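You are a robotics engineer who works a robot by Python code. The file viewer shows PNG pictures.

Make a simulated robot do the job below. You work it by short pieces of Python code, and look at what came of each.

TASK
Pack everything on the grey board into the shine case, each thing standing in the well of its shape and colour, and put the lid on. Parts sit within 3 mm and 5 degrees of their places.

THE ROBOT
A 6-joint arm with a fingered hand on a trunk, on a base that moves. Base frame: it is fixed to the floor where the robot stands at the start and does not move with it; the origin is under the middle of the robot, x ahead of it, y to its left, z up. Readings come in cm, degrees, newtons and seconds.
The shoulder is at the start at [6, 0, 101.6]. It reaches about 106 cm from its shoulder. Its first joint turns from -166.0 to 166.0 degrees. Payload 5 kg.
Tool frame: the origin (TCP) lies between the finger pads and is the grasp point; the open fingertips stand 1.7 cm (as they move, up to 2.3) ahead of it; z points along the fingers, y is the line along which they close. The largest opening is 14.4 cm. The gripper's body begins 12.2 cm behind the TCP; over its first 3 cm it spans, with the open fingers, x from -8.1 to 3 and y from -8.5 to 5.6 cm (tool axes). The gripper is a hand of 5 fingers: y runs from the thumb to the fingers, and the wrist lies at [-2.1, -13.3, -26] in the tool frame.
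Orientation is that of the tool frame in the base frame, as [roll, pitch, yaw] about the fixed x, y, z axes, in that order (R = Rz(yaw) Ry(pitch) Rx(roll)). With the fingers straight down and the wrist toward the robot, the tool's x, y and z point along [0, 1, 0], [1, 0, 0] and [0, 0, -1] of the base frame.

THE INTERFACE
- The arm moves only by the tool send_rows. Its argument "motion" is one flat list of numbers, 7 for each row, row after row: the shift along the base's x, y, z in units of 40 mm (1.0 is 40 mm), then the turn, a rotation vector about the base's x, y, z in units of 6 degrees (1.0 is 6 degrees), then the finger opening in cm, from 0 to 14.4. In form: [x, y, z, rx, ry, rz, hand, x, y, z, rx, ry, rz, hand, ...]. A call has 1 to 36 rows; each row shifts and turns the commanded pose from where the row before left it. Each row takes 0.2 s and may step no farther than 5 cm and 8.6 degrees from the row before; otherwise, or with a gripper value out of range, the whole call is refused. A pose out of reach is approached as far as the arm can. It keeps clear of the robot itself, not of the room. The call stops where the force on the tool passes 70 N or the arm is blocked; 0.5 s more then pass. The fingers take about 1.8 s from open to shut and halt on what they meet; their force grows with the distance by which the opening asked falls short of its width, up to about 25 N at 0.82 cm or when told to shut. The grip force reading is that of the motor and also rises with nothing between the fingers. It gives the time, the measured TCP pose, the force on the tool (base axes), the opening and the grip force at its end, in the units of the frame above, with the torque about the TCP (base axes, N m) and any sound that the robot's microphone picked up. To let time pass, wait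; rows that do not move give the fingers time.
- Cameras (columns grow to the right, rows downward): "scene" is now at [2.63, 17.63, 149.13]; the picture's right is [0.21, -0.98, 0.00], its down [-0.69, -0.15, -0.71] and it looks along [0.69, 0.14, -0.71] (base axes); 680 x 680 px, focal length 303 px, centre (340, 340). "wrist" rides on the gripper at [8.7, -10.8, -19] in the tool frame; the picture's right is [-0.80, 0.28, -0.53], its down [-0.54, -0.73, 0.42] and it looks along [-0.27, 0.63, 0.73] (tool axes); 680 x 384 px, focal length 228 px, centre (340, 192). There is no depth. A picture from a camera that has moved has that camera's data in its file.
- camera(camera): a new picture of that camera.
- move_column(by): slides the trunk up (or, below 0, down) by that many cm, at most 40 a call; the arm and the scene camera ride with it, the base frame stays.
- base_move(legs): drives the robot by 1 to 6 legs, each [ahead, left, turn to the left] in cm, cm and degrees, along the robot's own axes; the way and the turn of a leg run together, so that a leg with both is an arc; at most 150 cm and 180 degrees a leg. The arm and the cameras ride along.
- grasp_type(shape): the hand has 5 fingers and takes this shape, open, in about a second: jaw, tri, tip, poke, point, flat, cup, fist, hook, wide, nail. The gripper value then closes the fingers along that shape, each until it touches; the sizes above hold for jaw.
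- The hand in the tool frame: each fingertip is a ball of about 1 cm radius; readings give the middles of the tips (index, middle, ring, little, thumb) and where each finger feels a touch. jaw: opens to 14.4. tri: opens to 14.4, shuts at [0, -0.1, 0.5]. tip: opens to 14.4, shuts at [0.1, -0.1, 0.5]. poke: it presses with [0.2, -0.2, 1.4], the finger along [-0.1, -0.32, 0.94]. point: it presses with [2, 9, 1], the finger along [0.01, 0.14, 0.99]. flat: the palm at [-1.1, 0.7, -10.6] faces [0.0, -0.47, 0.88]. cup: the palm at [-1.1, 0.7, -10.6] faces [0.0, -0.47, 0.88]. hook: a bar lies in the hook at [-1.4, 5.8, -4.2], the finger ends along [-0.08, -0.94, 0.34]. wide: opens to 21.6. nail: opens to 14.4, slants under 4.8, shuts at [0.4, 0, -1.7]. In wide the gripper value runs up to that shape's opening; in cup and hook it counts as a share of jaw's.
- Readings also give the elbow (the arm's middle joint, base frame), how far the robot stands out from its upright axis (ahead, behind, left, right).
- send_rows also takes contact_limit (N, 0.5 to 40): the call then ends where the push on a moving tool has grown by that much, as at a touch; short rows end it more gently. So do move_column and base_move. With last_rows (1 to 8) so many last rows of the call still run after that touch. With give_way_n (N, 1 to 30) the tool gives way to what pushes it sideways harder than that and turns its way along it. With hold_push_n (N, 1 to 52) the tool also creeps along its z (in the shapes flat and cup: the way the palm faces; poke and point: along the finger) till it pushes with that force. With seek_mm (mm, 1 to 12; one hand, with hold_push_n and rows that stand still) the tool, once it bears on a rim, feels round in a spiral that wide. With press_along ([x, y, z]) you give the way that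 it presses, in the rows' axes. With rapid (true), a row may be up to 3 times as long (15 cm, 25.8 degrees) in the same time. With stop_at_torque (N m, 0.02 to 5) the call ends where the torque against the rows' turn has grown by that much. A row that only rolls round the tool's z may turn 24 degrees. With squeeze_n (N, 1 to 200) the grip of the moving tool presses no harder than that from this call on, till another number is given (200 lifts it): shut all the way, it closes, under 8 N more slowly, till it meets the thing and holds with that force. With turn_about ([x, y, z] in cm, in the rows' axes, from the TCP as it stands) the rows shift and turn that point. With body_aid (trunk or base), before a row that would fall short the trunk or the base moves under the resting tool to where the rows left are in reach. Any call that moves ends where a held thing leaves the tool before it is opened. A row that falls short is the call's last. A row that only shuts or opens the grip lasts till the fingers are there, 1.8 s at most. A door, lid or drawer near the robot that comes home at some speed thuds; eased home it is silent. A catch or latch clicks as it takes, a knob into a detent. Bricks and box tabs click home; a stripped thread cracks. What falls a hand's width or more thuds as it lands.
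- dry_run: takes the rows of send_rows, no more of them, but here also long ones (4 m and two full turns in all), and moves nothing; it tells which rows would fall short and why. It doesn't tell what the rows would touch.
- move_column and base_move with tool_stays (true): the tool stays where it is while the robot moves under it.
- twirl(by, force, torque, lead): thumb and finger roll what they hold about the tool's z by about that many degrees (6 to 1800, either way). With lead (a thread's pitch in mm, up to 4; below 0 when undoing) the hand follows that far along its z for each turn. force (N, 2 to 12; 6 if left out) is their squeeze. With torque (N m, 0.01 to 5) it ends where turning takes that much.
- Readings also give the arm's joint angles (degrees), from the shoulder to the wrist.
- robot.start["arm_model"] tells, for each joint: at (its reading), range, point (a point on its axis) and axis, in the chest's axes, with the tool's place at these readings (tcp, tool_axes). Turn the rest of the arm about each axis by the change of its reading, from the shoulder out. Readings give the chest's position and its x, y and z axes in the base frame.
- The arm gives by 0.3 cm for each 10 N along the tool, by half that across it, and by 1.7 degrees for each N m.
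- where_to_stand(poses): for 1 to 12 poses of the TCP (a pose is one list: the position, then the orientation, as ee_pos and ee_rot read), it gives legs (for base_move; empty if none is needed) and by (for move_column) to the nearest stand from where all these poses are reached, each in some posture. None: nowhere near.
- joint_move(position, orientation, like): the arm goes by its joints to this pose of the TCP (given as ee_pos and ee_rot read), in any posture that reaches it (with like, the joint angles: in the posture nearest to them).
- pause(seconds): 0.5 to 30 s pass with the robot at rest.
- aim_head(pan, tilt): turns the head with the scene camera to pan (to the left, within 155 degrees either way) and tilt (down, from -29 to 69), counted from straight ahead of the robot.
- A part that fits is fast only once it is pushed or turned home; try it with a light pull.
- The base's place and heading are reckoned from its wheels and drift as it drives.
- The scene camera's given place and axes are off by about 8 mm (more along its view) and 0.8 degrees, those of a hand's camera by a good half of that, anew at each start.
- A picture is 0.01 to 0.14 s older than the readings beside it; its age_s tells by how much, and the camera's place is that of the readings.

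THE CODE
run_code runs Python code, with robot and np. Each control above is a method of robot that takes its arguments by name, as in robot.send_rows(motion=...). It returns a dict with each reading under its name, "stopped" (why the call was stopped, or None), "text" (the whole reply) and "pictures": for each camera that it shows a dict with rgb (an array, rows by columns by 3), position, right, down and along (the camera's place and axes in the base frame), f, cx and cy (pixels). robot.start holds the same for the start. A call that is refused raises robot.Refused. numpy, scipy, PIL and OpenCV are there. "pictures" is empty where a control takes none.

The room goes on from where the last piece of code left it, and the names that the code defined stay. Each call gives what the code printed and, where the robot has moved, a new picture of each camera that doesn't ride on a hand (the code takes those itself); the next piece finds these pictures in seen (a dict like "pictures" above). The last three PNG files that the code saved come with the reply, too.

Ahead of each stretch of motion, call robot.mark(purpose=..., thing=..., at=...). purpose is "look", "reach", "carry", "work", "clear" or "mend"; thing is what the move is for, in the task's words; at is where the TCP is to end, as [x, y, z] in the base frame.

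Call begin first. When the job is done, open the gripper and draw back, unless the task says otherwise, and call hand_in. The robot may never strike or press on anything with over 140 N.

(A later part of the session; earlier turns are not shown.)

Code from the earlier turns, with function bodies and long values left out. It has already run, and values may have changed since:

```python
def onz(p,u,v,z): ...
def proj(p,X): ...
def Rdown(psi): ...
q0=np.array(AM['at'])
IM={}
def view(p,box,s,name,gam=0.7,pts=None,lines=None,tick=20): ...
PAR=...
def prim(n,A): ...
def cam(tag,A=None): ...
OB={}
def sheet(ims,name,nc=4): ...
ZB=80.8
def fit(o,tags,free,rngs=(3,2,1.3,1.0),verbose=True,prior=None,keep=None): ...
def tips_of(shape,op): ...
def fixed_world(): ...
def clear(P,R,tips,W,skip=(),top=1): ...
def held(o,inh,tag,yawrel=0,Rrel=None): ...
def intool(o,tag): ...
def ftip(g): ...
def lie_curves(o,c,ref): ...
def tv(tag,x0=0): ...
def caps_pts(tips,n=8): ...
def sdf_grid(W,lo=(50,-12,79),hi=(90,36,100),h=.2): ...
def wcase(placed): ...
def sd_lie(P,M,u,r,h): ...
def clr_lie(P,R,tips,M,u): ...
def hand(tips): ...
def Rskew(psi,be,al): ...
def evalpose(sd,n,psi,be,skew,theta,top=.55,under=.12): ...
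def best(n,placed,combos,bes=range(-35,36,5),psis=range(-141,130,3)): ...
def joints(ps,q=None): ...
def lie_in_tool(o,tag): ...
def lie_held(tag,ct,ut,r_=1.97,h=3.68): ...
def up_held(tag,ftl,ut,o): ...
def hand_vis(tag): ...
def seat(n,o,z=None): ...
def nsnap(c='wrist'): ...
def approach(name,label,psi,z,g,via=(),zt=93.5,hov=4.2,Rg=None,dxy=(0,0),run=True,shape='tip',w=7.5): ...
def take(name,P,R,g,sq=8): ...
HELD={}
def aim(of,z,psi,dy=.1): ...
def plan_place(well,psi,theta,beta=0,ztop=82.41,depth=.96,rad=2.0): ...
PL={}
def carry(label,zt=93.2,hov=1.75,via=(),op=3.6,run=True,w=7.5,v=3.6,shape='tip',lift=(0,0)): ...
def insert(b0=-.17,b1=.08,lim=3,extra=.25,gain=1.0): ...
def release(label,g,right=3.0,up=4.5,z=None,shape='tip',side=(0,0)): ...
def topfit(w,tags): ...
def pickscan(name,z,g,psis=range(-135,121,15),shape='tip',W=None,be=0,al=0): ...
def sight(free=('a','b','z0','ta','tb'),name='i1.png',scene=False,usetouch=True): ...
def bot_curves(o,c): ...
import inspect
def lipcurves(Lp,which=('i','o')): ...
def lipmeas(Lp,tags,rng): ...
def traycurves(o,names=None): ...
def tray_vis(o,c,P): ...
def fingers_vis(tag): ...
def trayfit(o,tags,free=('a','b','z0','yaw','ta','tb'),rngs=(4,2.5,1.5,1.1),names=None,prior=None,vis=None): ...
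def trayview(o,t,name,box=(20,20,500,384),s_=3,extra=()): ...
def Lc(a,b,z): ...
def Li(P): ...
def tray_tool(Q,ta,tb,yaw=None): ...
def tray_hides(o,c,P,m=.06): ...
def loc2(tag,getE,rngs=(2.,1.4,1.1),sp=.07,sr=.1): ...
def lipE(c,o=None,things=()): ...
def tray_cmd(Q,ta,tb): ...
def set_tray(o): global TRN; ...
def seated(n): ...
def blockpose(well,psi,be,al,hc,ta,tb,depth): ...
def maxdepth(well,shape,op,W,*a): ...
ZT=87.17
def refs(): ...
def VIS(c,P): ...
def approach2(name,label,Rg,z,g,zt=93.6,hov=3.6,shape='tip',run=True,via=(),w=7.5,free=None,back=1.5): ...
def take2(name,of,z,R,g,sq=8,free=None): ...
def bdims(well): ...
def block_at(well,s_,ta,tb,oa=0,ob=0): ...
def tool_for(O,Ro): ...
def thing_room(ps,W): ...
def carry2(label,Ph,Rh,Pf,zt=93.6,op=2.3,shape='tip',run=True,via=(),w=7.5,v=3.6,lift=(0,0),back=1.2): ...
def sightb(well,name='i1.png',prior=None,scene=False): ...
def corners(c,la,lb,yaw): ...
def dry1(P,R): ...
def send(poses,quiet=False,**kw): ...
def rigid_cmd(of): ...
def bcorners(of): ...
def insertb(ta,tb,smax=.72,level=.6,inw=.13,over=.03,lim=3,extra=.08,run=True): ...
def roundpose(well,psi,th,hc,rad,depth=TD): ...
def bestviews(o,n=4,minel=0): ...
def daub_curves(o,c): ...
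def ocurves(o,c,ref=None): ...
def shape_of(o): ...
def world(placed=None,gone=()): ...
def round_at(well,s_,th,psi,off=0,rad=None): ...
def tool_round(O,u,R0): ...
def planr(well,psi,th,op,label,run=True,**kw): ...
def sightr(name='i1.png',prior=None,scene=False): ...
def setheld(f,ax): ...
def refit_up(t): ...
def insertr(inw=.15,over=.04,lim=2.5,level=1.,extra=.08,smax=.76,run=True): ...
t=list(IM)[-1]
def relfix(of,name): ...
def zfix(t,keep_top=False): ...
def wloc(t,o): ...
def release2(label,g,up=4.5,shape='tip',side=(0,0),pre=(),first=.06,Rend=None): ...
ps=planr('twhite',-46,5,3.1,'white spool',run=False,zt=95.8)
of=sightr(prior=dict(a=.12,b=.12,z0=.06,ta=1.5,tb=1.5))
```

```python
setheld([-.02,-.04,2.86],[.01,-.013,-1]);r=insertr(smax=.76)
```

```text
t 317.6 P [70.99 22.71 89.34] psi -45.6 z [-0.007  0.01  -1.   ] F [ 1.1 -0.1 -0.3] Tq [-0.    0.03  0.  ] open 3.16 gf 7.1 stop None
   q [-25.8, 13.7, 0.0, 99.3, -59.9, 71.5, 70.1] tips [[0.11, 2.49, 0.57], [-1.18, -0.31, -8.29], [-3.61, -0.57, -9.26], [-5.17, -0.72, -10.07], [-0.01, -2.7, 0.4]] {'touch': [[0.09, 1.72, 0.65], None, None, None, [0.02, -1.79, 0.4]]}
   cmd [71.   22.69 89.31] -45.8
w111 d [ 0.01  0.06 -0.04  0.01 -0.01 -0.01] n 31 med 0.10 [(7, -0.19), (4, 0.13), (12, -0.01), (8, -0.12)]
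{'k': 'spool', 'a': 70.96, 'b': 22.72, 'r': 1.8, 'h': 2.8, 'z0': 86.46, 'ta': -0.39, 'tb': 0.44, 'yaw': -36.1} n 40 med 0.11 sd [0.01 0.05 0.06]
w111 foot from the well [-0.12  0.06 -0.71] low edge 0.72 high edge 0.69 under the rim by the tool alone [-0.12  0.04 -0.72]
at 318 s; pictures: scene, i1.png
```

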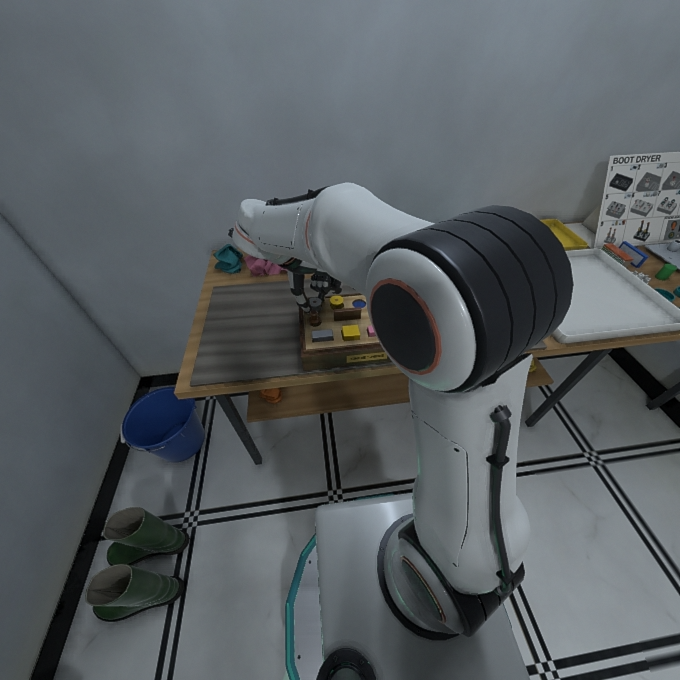

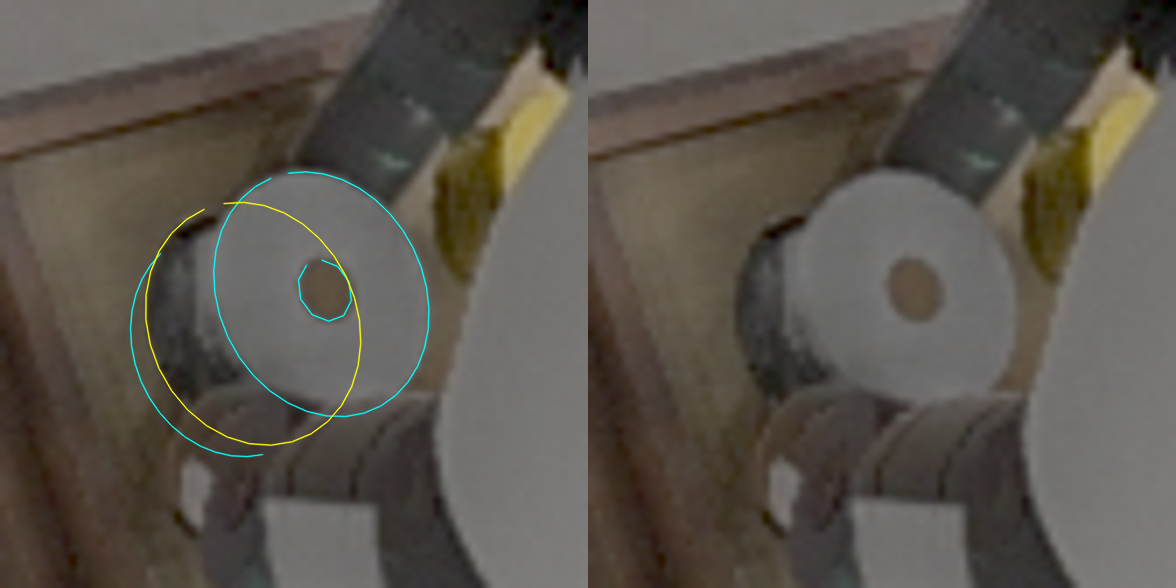

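```python
r=release2('white spool',4.1,up=5.0,side=(0,-.5),first=0)
OB['sblue'].update(r=1.8,h=2.8,z0=ZB,ta=0.,tb=0.,yaw=0.)
bv=bestviews(OB['sblue']);print(bv[:10])
o=fit(OB['sblue'],['w32','w31','w25','w56','w55'],['a','b']);OB['sblue'].update(a=o['a'],b=o['b'])
ts=nsnap('scene');print(ts)
sheet([view(cam('w32'),tuple(int(x) for x in np.r_[proj(cam('w32'),np.array([[63,-37,82.]]))[0]-70,proj(cam('w32'),np.array([[63,-37,82.]]))[0].astype(int)-70+140]),5.5,None,gam=.6,tick=10)[:760,:760],view(cam(ts),(480,240,620,380),5.5,None,gam=.7,tick=10)[:760,:760]],'a.png',2)
```

```text
[(0.26, 'tray', 'f0d'), (1.49, 'tyellow', 'f0d'), (1.64, 'tbrownk', 'td')]
t 320.3 P [70.98 22.17 94.43] psi -45.6 z [-0.007  0.01  -1.   ] F [-0.1 -1.  -0.6] Tq [-0.    0.02 -0.03] open 4.07 gf 0.0 stop None
   q [-25.2, 11.4, 0.0, 95.1, -59.8, 77.4, 63.0] tips [[0.06, 3.06, 0.55], [-1.22, -0.61, -6.67], [-3.47, -1.0, -7.85], [-5.15, -1.19, -8.78], [0.03, -3.15, 0.39]] {}
   cmd [70.99 22.19 94.34] -45.7
w112 d [ 0.07 -0.07 -0.04 -0.   -0.06  0.04] n 56 med 0.13 [(9, -0.17), (8, 0.09), (9, -0.03), (6, -0.02), (15, -0.05), (9, -0.16)]
{'k': 'spool', 'a': 70.93, 'b': 22.67, 'r': 1.8, 'h': 2.8, 'z0': 86.39, 'ta': -0.76, 'tb': 1.86, 'yaw': 0.2} n 41 med 0.11 sd [0.08 0.07 0.1  0.74 1.58]
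seat should be [71.08 22.66 86.37]
[(31.3, 'w32', 42), (34.6, 'w31', 47), (37.4, 'w108', 34), (39.0, 'w25', 33), (39.5, 'w56', 30), (40.9, 'w55', 32), (42.2, 'w60', 31), (42.6, 'w29', 23), (44.2, 'w28', 25), (44.9, 'w57', 34)]
{'k': 'spool', 'a': 60.99, 'b': -33.75, 'r': 1.8, 'h': 2.8, 'z0': 80.8, 'ta': 0.0, 'tb': 0.0, 'yaw': 0.0} n 305 med 0.16 sd [0.01 0.01]
s113
at 320 s; pictures: scene, i2.png, a.png
```

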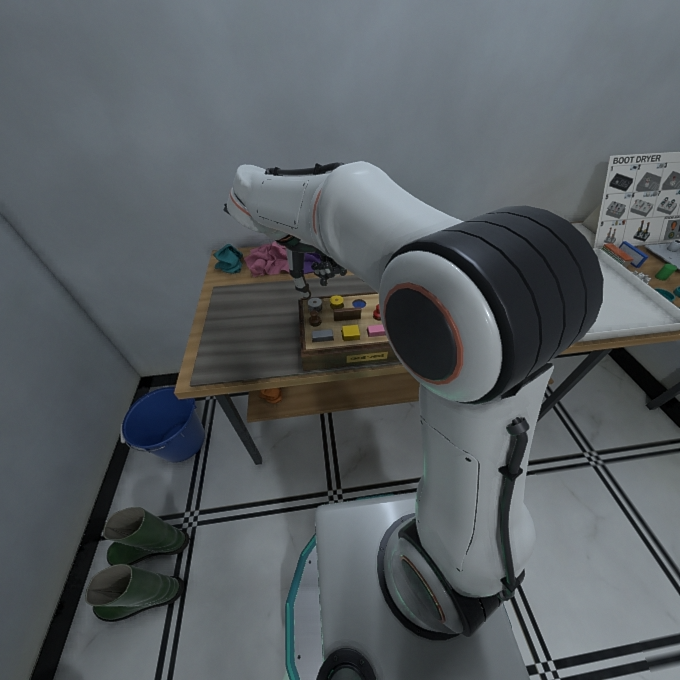

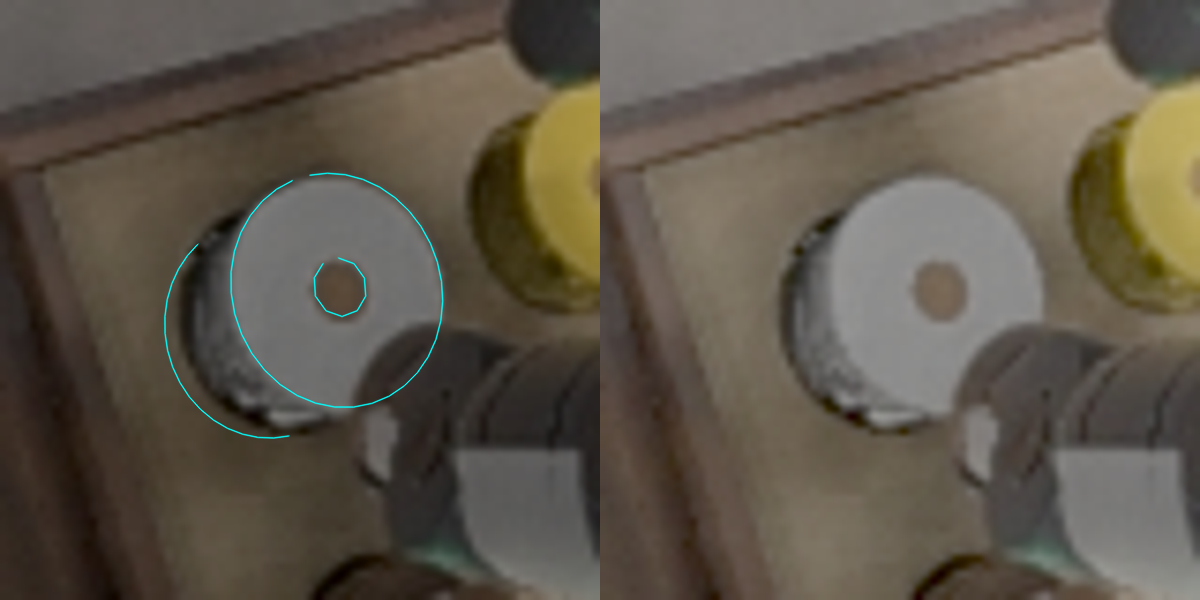

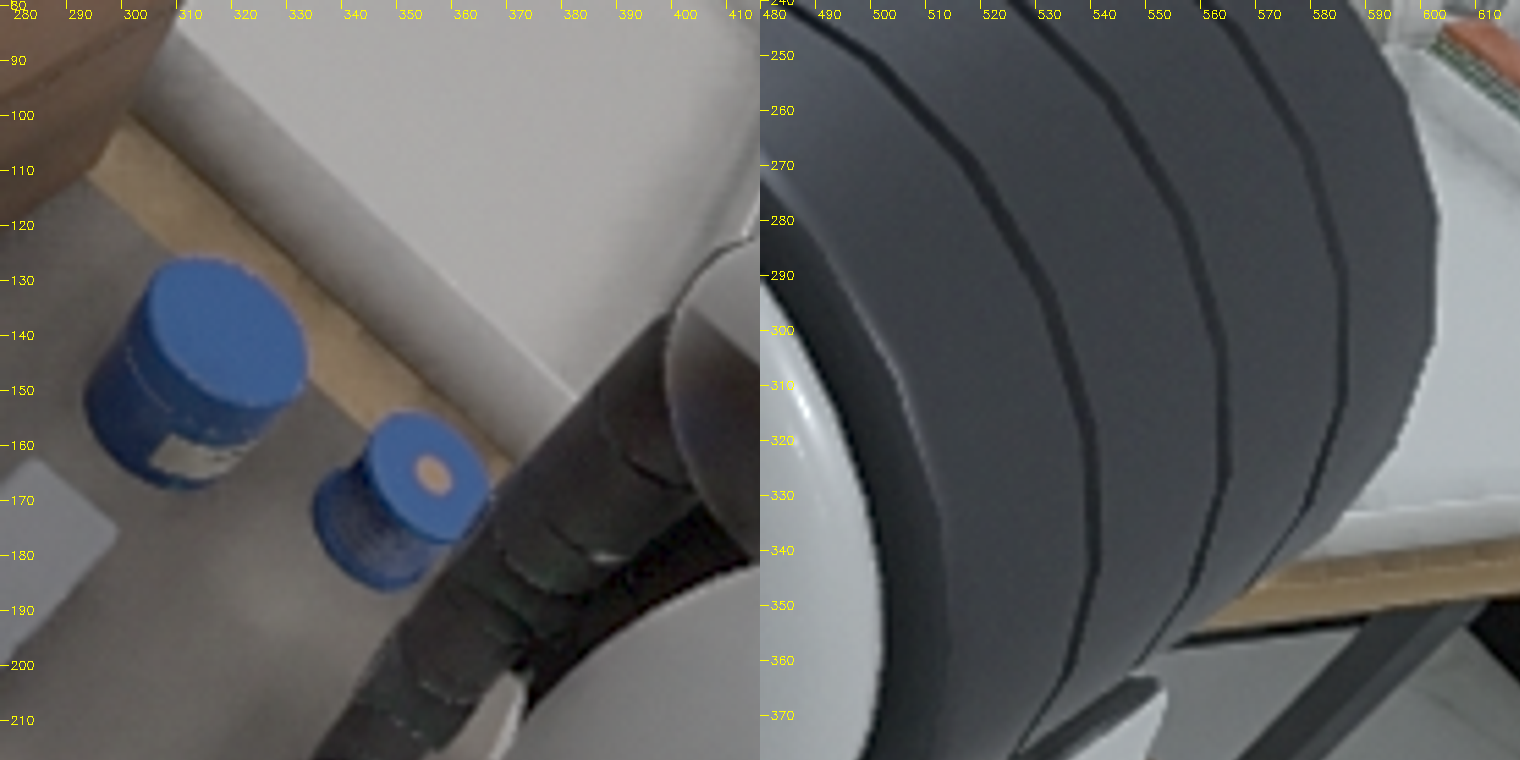

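```python
c=cam('w32');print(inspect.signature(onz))
q0=onz(c,[338.6,135.0],80.0);print('bin foot',np.round(q0,1),[np.round(onz(c,[346,121.5],z),1) for z in(82,83,84)])
_fw=fixed_world
def fixed_world():
    W=_fw();W['bin']=('box',72,-60,44,40,.5,80,83.8);return W
of=approach2('sblue','blue spool',Rdown(-46),83.7,4.8,zt=95.3,hov=4.0,back=1.);of=relfix(of,'sblue')
t=list(IM)[-1];view(cam(t),(0,0,680,384),2.2,'b.png',gam=.6,tick=0);
```

```text
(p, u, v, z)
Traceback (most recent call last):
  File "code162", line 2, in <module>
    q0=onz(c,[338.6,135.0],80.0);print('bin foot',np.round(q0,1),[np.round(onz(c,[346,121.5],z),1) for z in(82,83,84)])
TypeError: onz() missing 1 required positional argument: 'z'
at 320 s; pictures: none, as the robot has not moved
```

```python
c=cam('w32')
q0=onz(c,338.6,135.0,80.0);print('bin foot',np.round(q0,1),[np.round(onz(c,346,121.5,z),1) for z in(82,83,84)])
_fw=fixed_world
def fixed_world():
    W=_fw();W['bin']=('box',72,q0[1]+1-20,44,40,.5,80,84);return W
ps=approach2('sblue','blue spool',Rdown(-46),83.7,4.8,zt=95.3,hov=4.0,back=1.,run=False)
if clear(np.array([61,-33.75,83.7]),Rdown(-46),tips_of('tip',4.8),{'bin':world()['bin']})[0]>1:
    of=approach2('sblue','blue spool',Rdown(-46),83.7,4.8,zt=95.3,hov=4.0,back=1.);of=relfix(of,'sblue')
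    t=list(IM)[-1];view(cam(t),(0,0,680,384),2.2,'b.png',gam=.6,tick=0);
```

```text
bin foot [ 65.6 -40.4  80. ] [array([ 66.1, -41.6,  82. ]), array([ 66. , -40.2,  83. ]), array([ 65.9, -38.7,  84. ])]
19 [(1.88, 'wteal', 'f0d'), (2.33, 'worange', 'td'), (2.66, 'sblue', 'f0d'), (2.88, 'tbrownk', 'td'), (2.94, 'trayh', 'td')] ['every row is in reach'] [ 43.  11. 105. -12.  31.  -2.   0.] at grip [(0.71, 'sblue', 'f0d'), (1.05, 'board', 'f0d'), (1.38, 'bin', 'f0m')]
19 [(1.88, 'wteal', 'f0d'), (2.33, 'worange', 'td'), (2.66, 'sblue', 'f0d'), (2.88, 'tbrownk', 'td'), (2.94, 'trayh', 'td')] ['every row is in reach'] [ 43.  11. 105. -12.  31.  -2.   0.] at grip [(0.71, 'sblue', 'f0d'), (1.05, 'board', 'f0d'), (1.38, 'bin', 'f0m')]
t 324.8 P [ 61.08 -34.04  87.7 ] psi -46.0 z [-0.004  0.001 -1.   ] F [ 0.3 -0.6  0.2] Tq [ 0.   -0.03 -0.04] open 4.63 gf 0.0 stop None
   q [43.1, 11.8, 0.0, 104.3, -12.0, 31.5, -2.1] tips [[0.13, 3.39, 0.58], [-1.22, -0.61, -6.67], [-3.47, -1.0, -7.85], [-5.15, -1.19, -8.78], [-0.02, -3.52, 0.37]] {}
   cmd [ 61.01 -33.83  87.7 ] -46.0
{'k': 'spool', 'a': 60.97, 'b': -33.92, 'r': 1.8, 'h': 2.8, 'z0': 80.8, 'ta': 0.0, 'tb': 0.0, 'yaw': 0.0} n 57 med 0.13 sd [0.01 0.01]
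w114 moved by [-0.01 -0.17] tool-cmd [ 0.05 -0.25  0.09]
thing at 60.96 -33.75 tool-cmd [ 0.03 -0.08  0.09]
at 325 s; pictures: scene, i1.png, b.png
```

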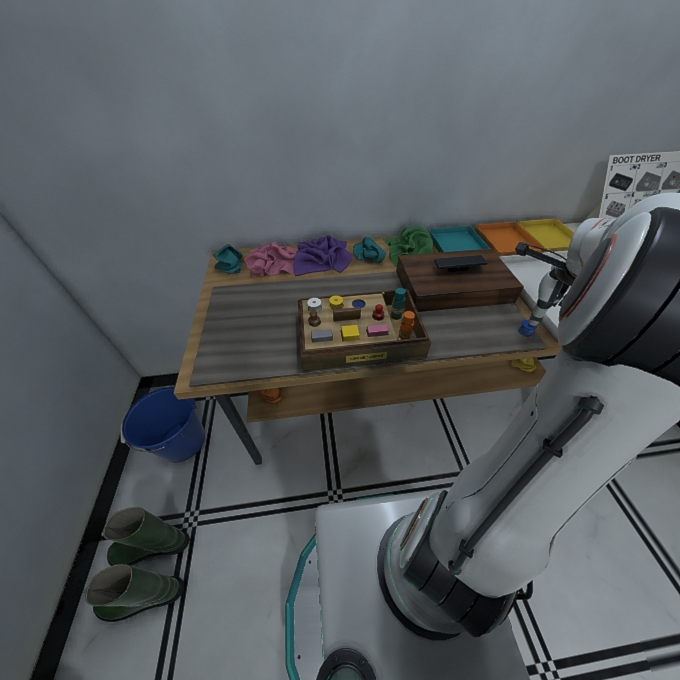

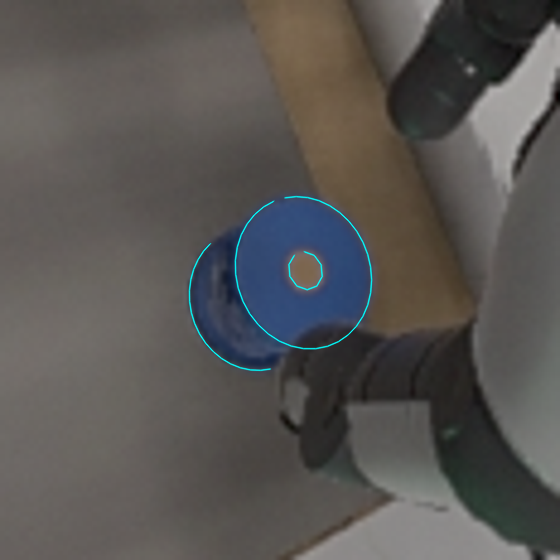

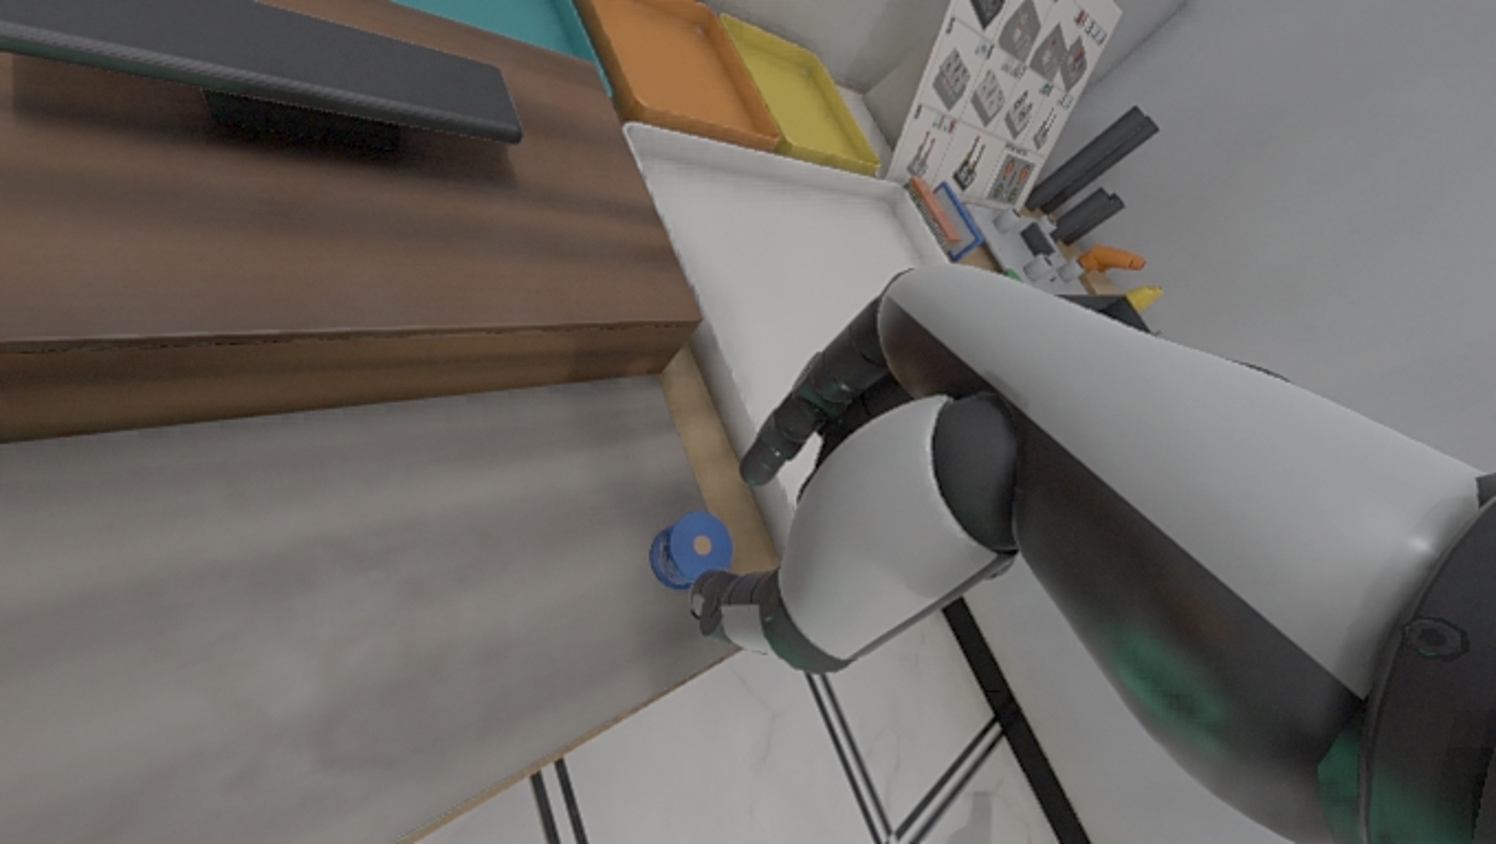

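```python
ts=nsnap('scene');print(ts)
o2=take2('sblue',of,83.66,Rdown(-46),4.7,7);zfix(list(IM)[-1],True)
ps=planr('tblue',-46,5,3.1,'blue spool',run=False,zt=95.8)
```

```text
s115
t 327.8 P [ 61.02 -33.63  83.51] psi -46.0 z [-0.005  0.003 -1.   ] F [0.8 0.2 0.3] Tq [ 0.01 -0.01  0.02] open 3.2 gf 6.9 stop None
   q [42.8, 14.2, 0.0, 107.5, -12.1, 25.1, 1.7] tips [[0.02, 2.38, 0.63], [-1.15, -0.56, -7.0], [-3.44, -0.99, -8.25], [-5.09, -1.11, -9.11], [-0.03, -2.93, 0.45]] {'touch': [[-0.03, 1.57, 0.62], None, None, None, [0.08, -2.03, 0.33]]}
   cmd [ 61.   -33.67  83.6 ] -46.0
{'k': 'spool', 'a': 60.81, 'b': -33.61, 'r': 1.8, 'h': 2.8, 'z0': 80.8, 'ta': 0.0, 'tb': 0.0, 'yaw': 0.0} n 49 med 0.20 sd [0.01 0.01]
w116 in hand [-0.15 -0.17  2.7 ] [-0.  -0.3 46.1]
touch middle [ 0.02 -0.23  0.48] width 3.60
{'k': 'spool', 'a': 60.82, 'b': -33.63, 'r': 1.8, 'h': 2.8, 'z0': 80.8, 'ta': 0.0, 'tb': 0.0, 'yaw': 0.0} n 38 med 0.14 sd [0.01 0.01]
z 83.55 in hand [-0.16 -0.15  2.75] [-0.002 -0.005 -1.   ]
at the end [(-0.01, 'tray', 'f0d'), (0.55, 'lip_back', 'f0d'), (1.12, 'wall_back', 'f0d')] upright, open [(0.09, 'tray', 'f0d'), (0.48, 'lip_back', 'f0d'), (1.1, 'wall_back', 'f0d')]
19 [(1.39, 'tray', 'f0d'), (1.89, 'board', 'f0d'), (2.52, 'trayh', 'td'), (2.55, 'wteal', 'f0d'), (2.84, 'bin', 'f0d')] thing (1.74, 'wteal') ['every row is in reach'] [-11.   9. 102. -50.  65.  55.   0.]
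at 328 s; pictures: scene, i2.png
```

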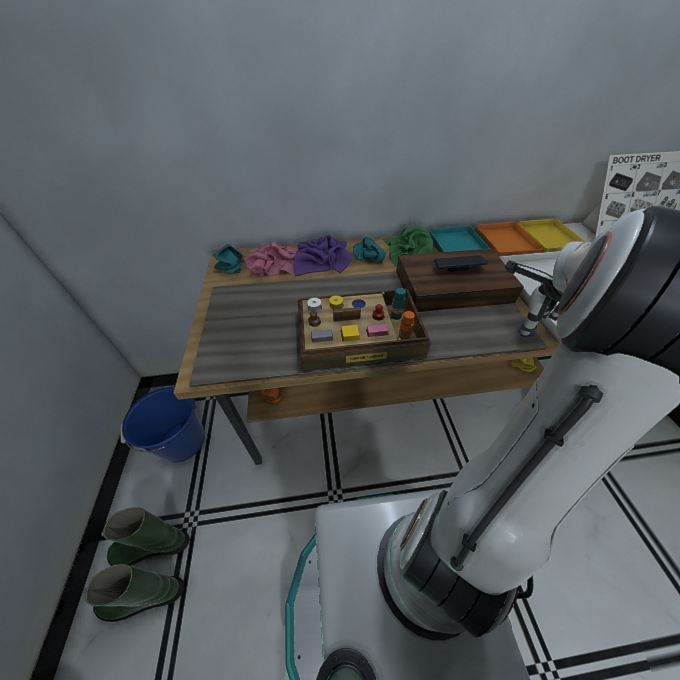

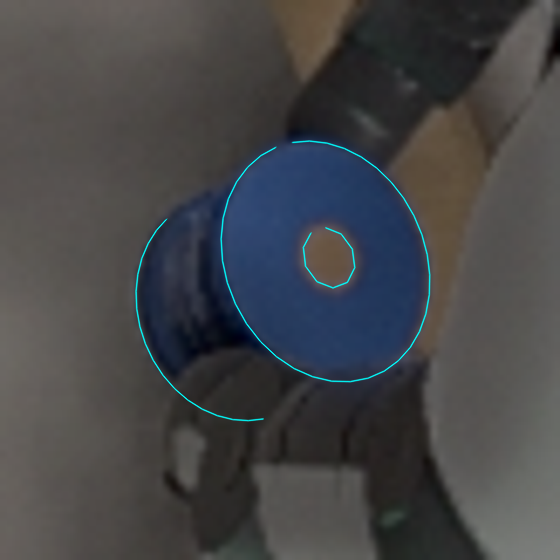

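```python
r=planr('tblue',-46,5,3.1,'blue spool',zt=95.7);of=sightr(prior=dict(a=.12,b=.12,z0=.08,ta=1.5,tb=1.5))
```

```text
at the end [(-0.01, 'tray', 'f0d'), (0.55, 'lip_back', 'f0d'), (1.12, 'wall_back', 'f0d')] upright, open [(0.09, 'tray', 'f0d'), (0.48, 'lip_back', 'f0d'), (1.1, 'wall_back', 'f0d')]
19 [(1.39, 'tray', 'f0d'), (1.88, 'board', 'f0d'), (2.45, 'wteal', 'f0d'), (2.52, 'trayh', 'td'), (3.61, 'bin', 'f0d')] thing (1.64, 'wteal') ['every row is in reach'] [-11.   9. 102. -50.  65.  55.   0.]
t 332.7 P [71.5  10.81 90.57] psi -46.0 z [-0.065  0.065 -0.996] F [-0.5  0.8  0.3] Tq [-0.01 -0.01 -0.01] open 3.16 gf 7.1 stop None
   q [-10.7, 9.3, 0.0, 101.7, -50.1, 64.5, 55.0] tips [[0.02, 2.38, 0.63], [-1.18, -0.43, -8.25], [-3.6, -0.69, -9.19], [-5.17, -0.82, -10.02], [-0.03, -2.76, 0.44]] {'touch': [[-0.07, 1.67, 0.54], None, None, None, [0.02, -1.89, 0.36]]}
   cmd [71.45 10.8  90.63] -46.0
w117 d [ 0.16  0.05 -0.03  0.01 -0.03 -0.03] n 48 med 0.10 [(10, -0.12), (9, 0.06), (5, -0.02), (11, -0.45), (8, -0.01), (5, -0.14)]
{'k': 'spool', 'a': 71.04, 'b': 11.89, 'r': 1.8, 'h': 2.8, 'z0': 89.02, 'ta': 6.64, 'tb': 6.02, 'yaw': -0.02} n 48 med 0.23 sd [0.04 0.07 0.12 0.72 0.84]
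w117 in hand [ 0.33 -0.77  1.65] was [-0.16 -0.15  2.75] touch dy 0.77 axis [-0.008  0.063 -0.998] tool-cmd [ 0.12  0.06 -0.06]
from the well [0.04 0.88 1.83] {'ta': 6.6, 'tb': 6.0}
at 333 s; pictures: scene, i1.png
```

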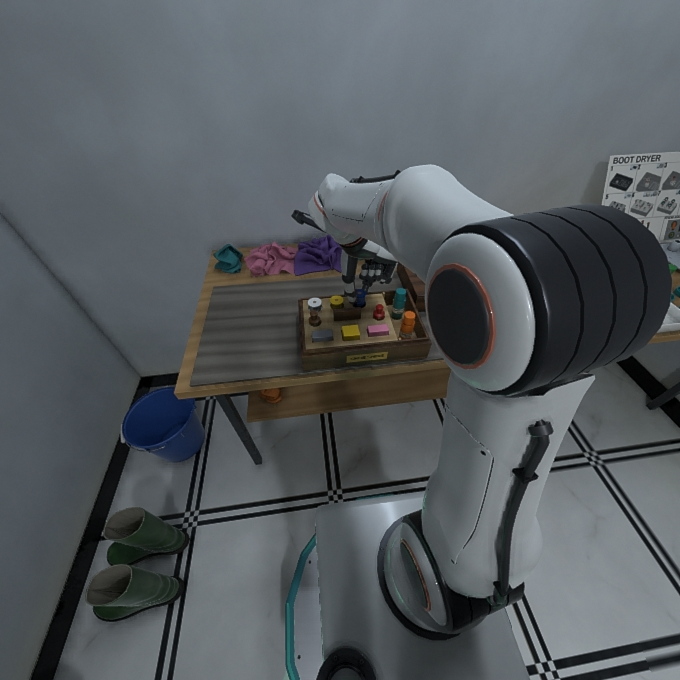

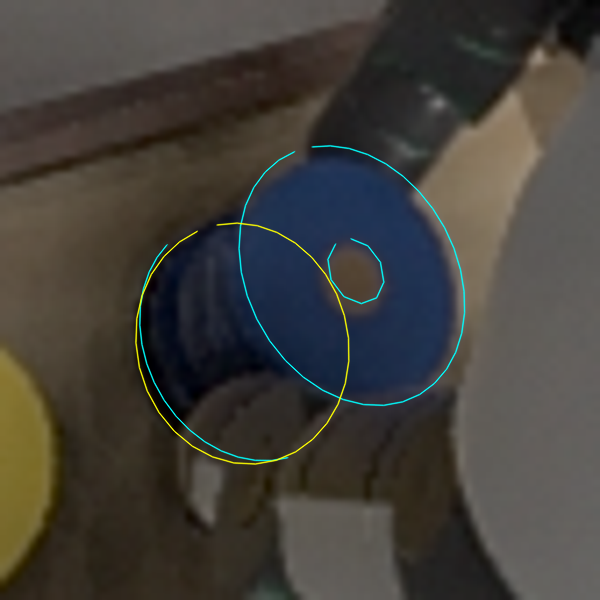

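```python
f0,R0=intool(HELD['o'],'w116');t=PL['tag'];HELD.update(f=f0,R=R0);oh=held(HELD['o'],f0,t,Rrel=R0)
o=fit(oh,[t],['a','b','z0'],prior=dict(a=.15,b=.15,z0=.03),keep=lambda c,P:fingers_vis(t)(c,P)&(P[:,2]>ZT+2));f,Rr=intool(o,t);print(f.round(2),f0.round(2))
HELD.update(f=f,R=Rr);PL['of']=o;print('from the well',np.round([o['a']-PAR['tblue'][0],o['b']-PAR['tblue'][1],o['z0']-ZT],2),o['ta'],o['tb'])
box=(280,195,360,275)
sheet([view(cam('w116'),box,7,None,gam=.45,tick=0),view(cam(t),box,7,None,gam=.45,tick=0),view(cam(t),box,7,None,gam=.45,tick=0,lines=[proj(cam(t),l[0]) for l in ocurves(o,cam(t))]+[(proj(cam(t),prim('tblue',PAR)[0]),(255,255,0))])],'a.png',3)
```

```text
{'k': 'spool', 'a': 71.22, 'b': 11.01, 'r': 1.8, 'h': 2.8, 'z0': 87.85, 'ta': 3.58, 'tb': 3.55, 'yaw': -0.02} n 39 med 0.11 sd [0.01 0.02 0.03]
[-0.14 -0.1   2.75] [-0.16 -0.15  2.75]
from the well [0.09 0.14 0.68] 3.580812493420372 3.546823051874764
at 333 s; pictures: a.png
```

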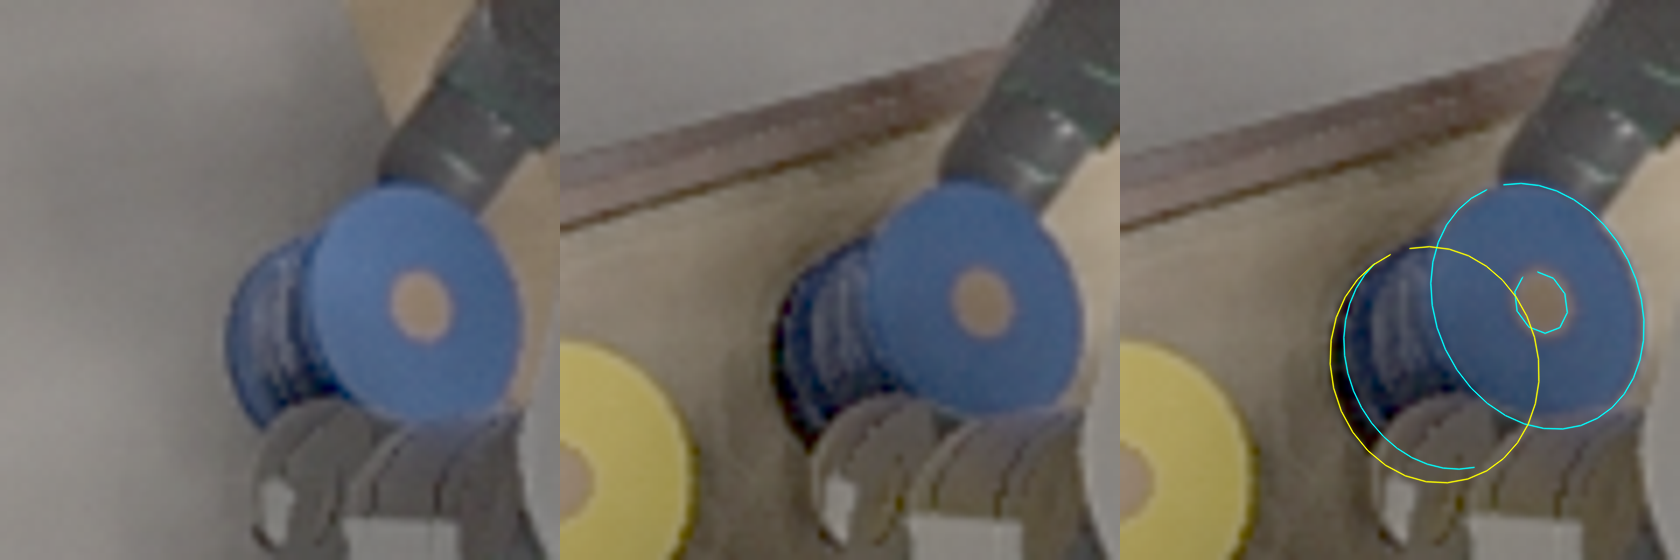

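```python
r=insertr(smax=.72,extra=.08)
```

```text
t 335.4 P [71.2  10.86 89.32] psi -46.0 z [ 0.     0.007 -1.   ] F [-0.5  0.8  0. ] Tq [ 0.02 -0.01 -0.02] open 3.16 gf 7.2 stop None
   q [-13.0, 7.8, 0.0, 107.1, -56.8, 60.4, 65.1] tips [[0.02, 2.38, 0.63], [-1.18, -0.43, -8.25], [-3.6, -0.69, -9.19], [-5.17, -0.82, -10.02], [-0.03, -2.76, 0.44]] {'touch': [[-0.15, 1.7, 0.65], None, None, None, [0.09, -1.93, 0.44]]}
   cmd [71.19 10.84 89.21] -46.0
w118 d [ 0.11  0.01 -0.02  0.01 -0.03 -0.01] n 49 med 0.09 [(4, -0.76), (10, -0.05), (10, -0.05), (4, -0.03), (11, -0.13), (7, 0.01), (3, -0.1)]
{'k': 'spool', 'a': 71.06, 'b': 10.9, 'r': 1.8, 'h': 2.8, 'z0': 86.48, 'ta': 0.36, 'tb': -0.33, 'yaw': 0.05} n 39 med 0.11 sd [0.01 0.04 0.06]
w118 foot from the well [-0.07  0.03 -0.69] low edge 0.70 high edge 0.67 under the rim by the tool alone [-0.07  0.04 -0.68]
at 335 s; pictures: scene, i1.png
```

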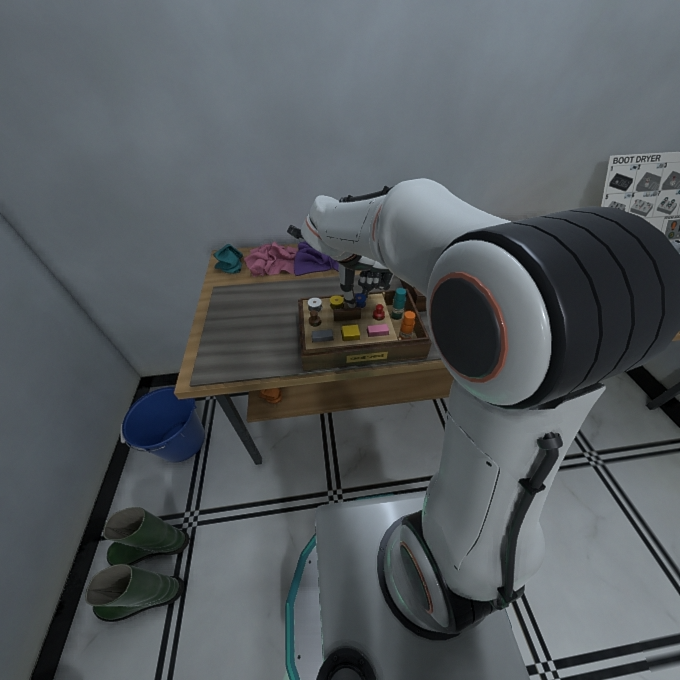

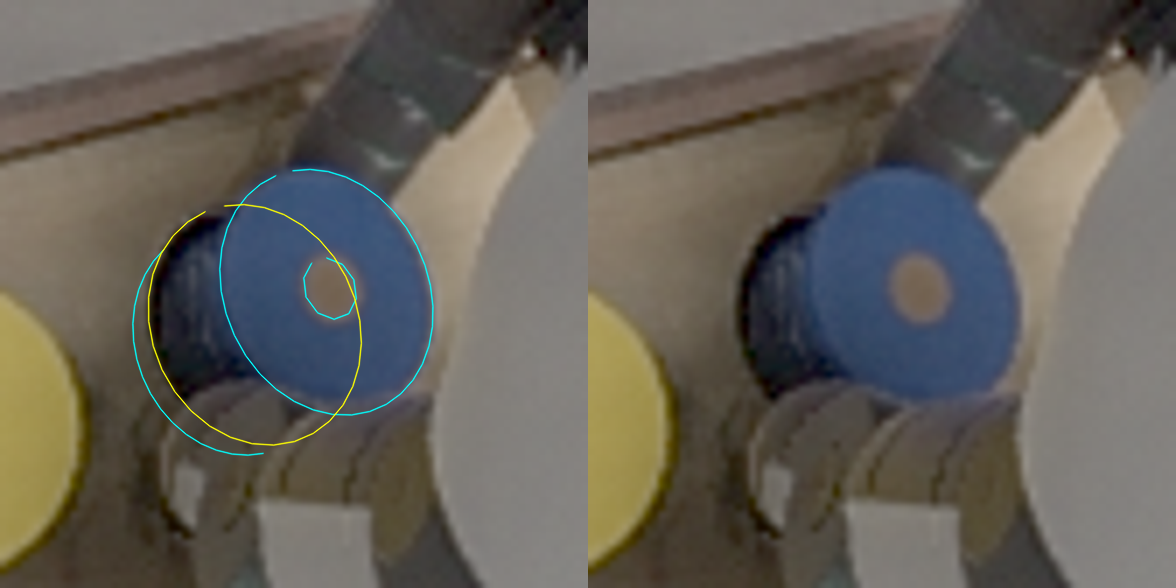

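```python
r=release2('blue spool',4.1,up=5.8,side=(.3,-.6),first=0,Rend=Rdown(-36))
ts=nsnap('scene');print(ts,list(IM)[-2])
view(cam('s115'),(180,230,560,400),4.4,'a.png',gam=.7,tick=20);
ims=[view(cam(t),(0,0,420,300),2,None,gam=.55,tick=20) for t in('w81','w88','w114','w32')];sheet(ims,'b.png',2)
```

```text
[(0.17, 'tray', 'f0d'), (1.51, 'trayh', 'td')]
t 338.8 P [71.48 10.17 94.9 ] psi -36.0 z [-0.004 -0.006 -1.   ] F [-0.2 -0.   0.1] Tq [-0.02  0.05 -0.02] open 4.05 gf 0.1 stop None
   q [-10.4, 3.4, 0.0, 104.2, -50.5, 59.2, 47.7] tips [[-0.04, 3.06, 0.58], [-1.14, -0.45, -6.76], [-3.51, -0.93, -7.9], [-5.09, -1.21, -8.82], [0.05, -3.12, 0.47]] {}
   cmd [71.48 10.22 94.98] -36.0
w119 d [ 0.06  0.05 -0.02  0.   -0.   -0.1 ] n 73 med 0.13 [(9, 0.53), (9, -0.16), (9, 0.04), (7, 0.03), (13, -0.08), (15, 0.01), (5, 0.33), (6, -0.05)]
{'k': 'spool', 'a': 71.06, 'b': 10.89, 'r': 1.8, 'h': 2.8, 'z0': 86.34, 'ta': 0.59, 'tb': -0.43, 'yaw': 0.2} n 40 med 0.12 sd [0.08 0.07 0.11 0.83 1.46]
seat should be [71.13 10.87 86.37]
s120 w119
at 339 s; pictures: scene, i2.png, a.png, b.png
```

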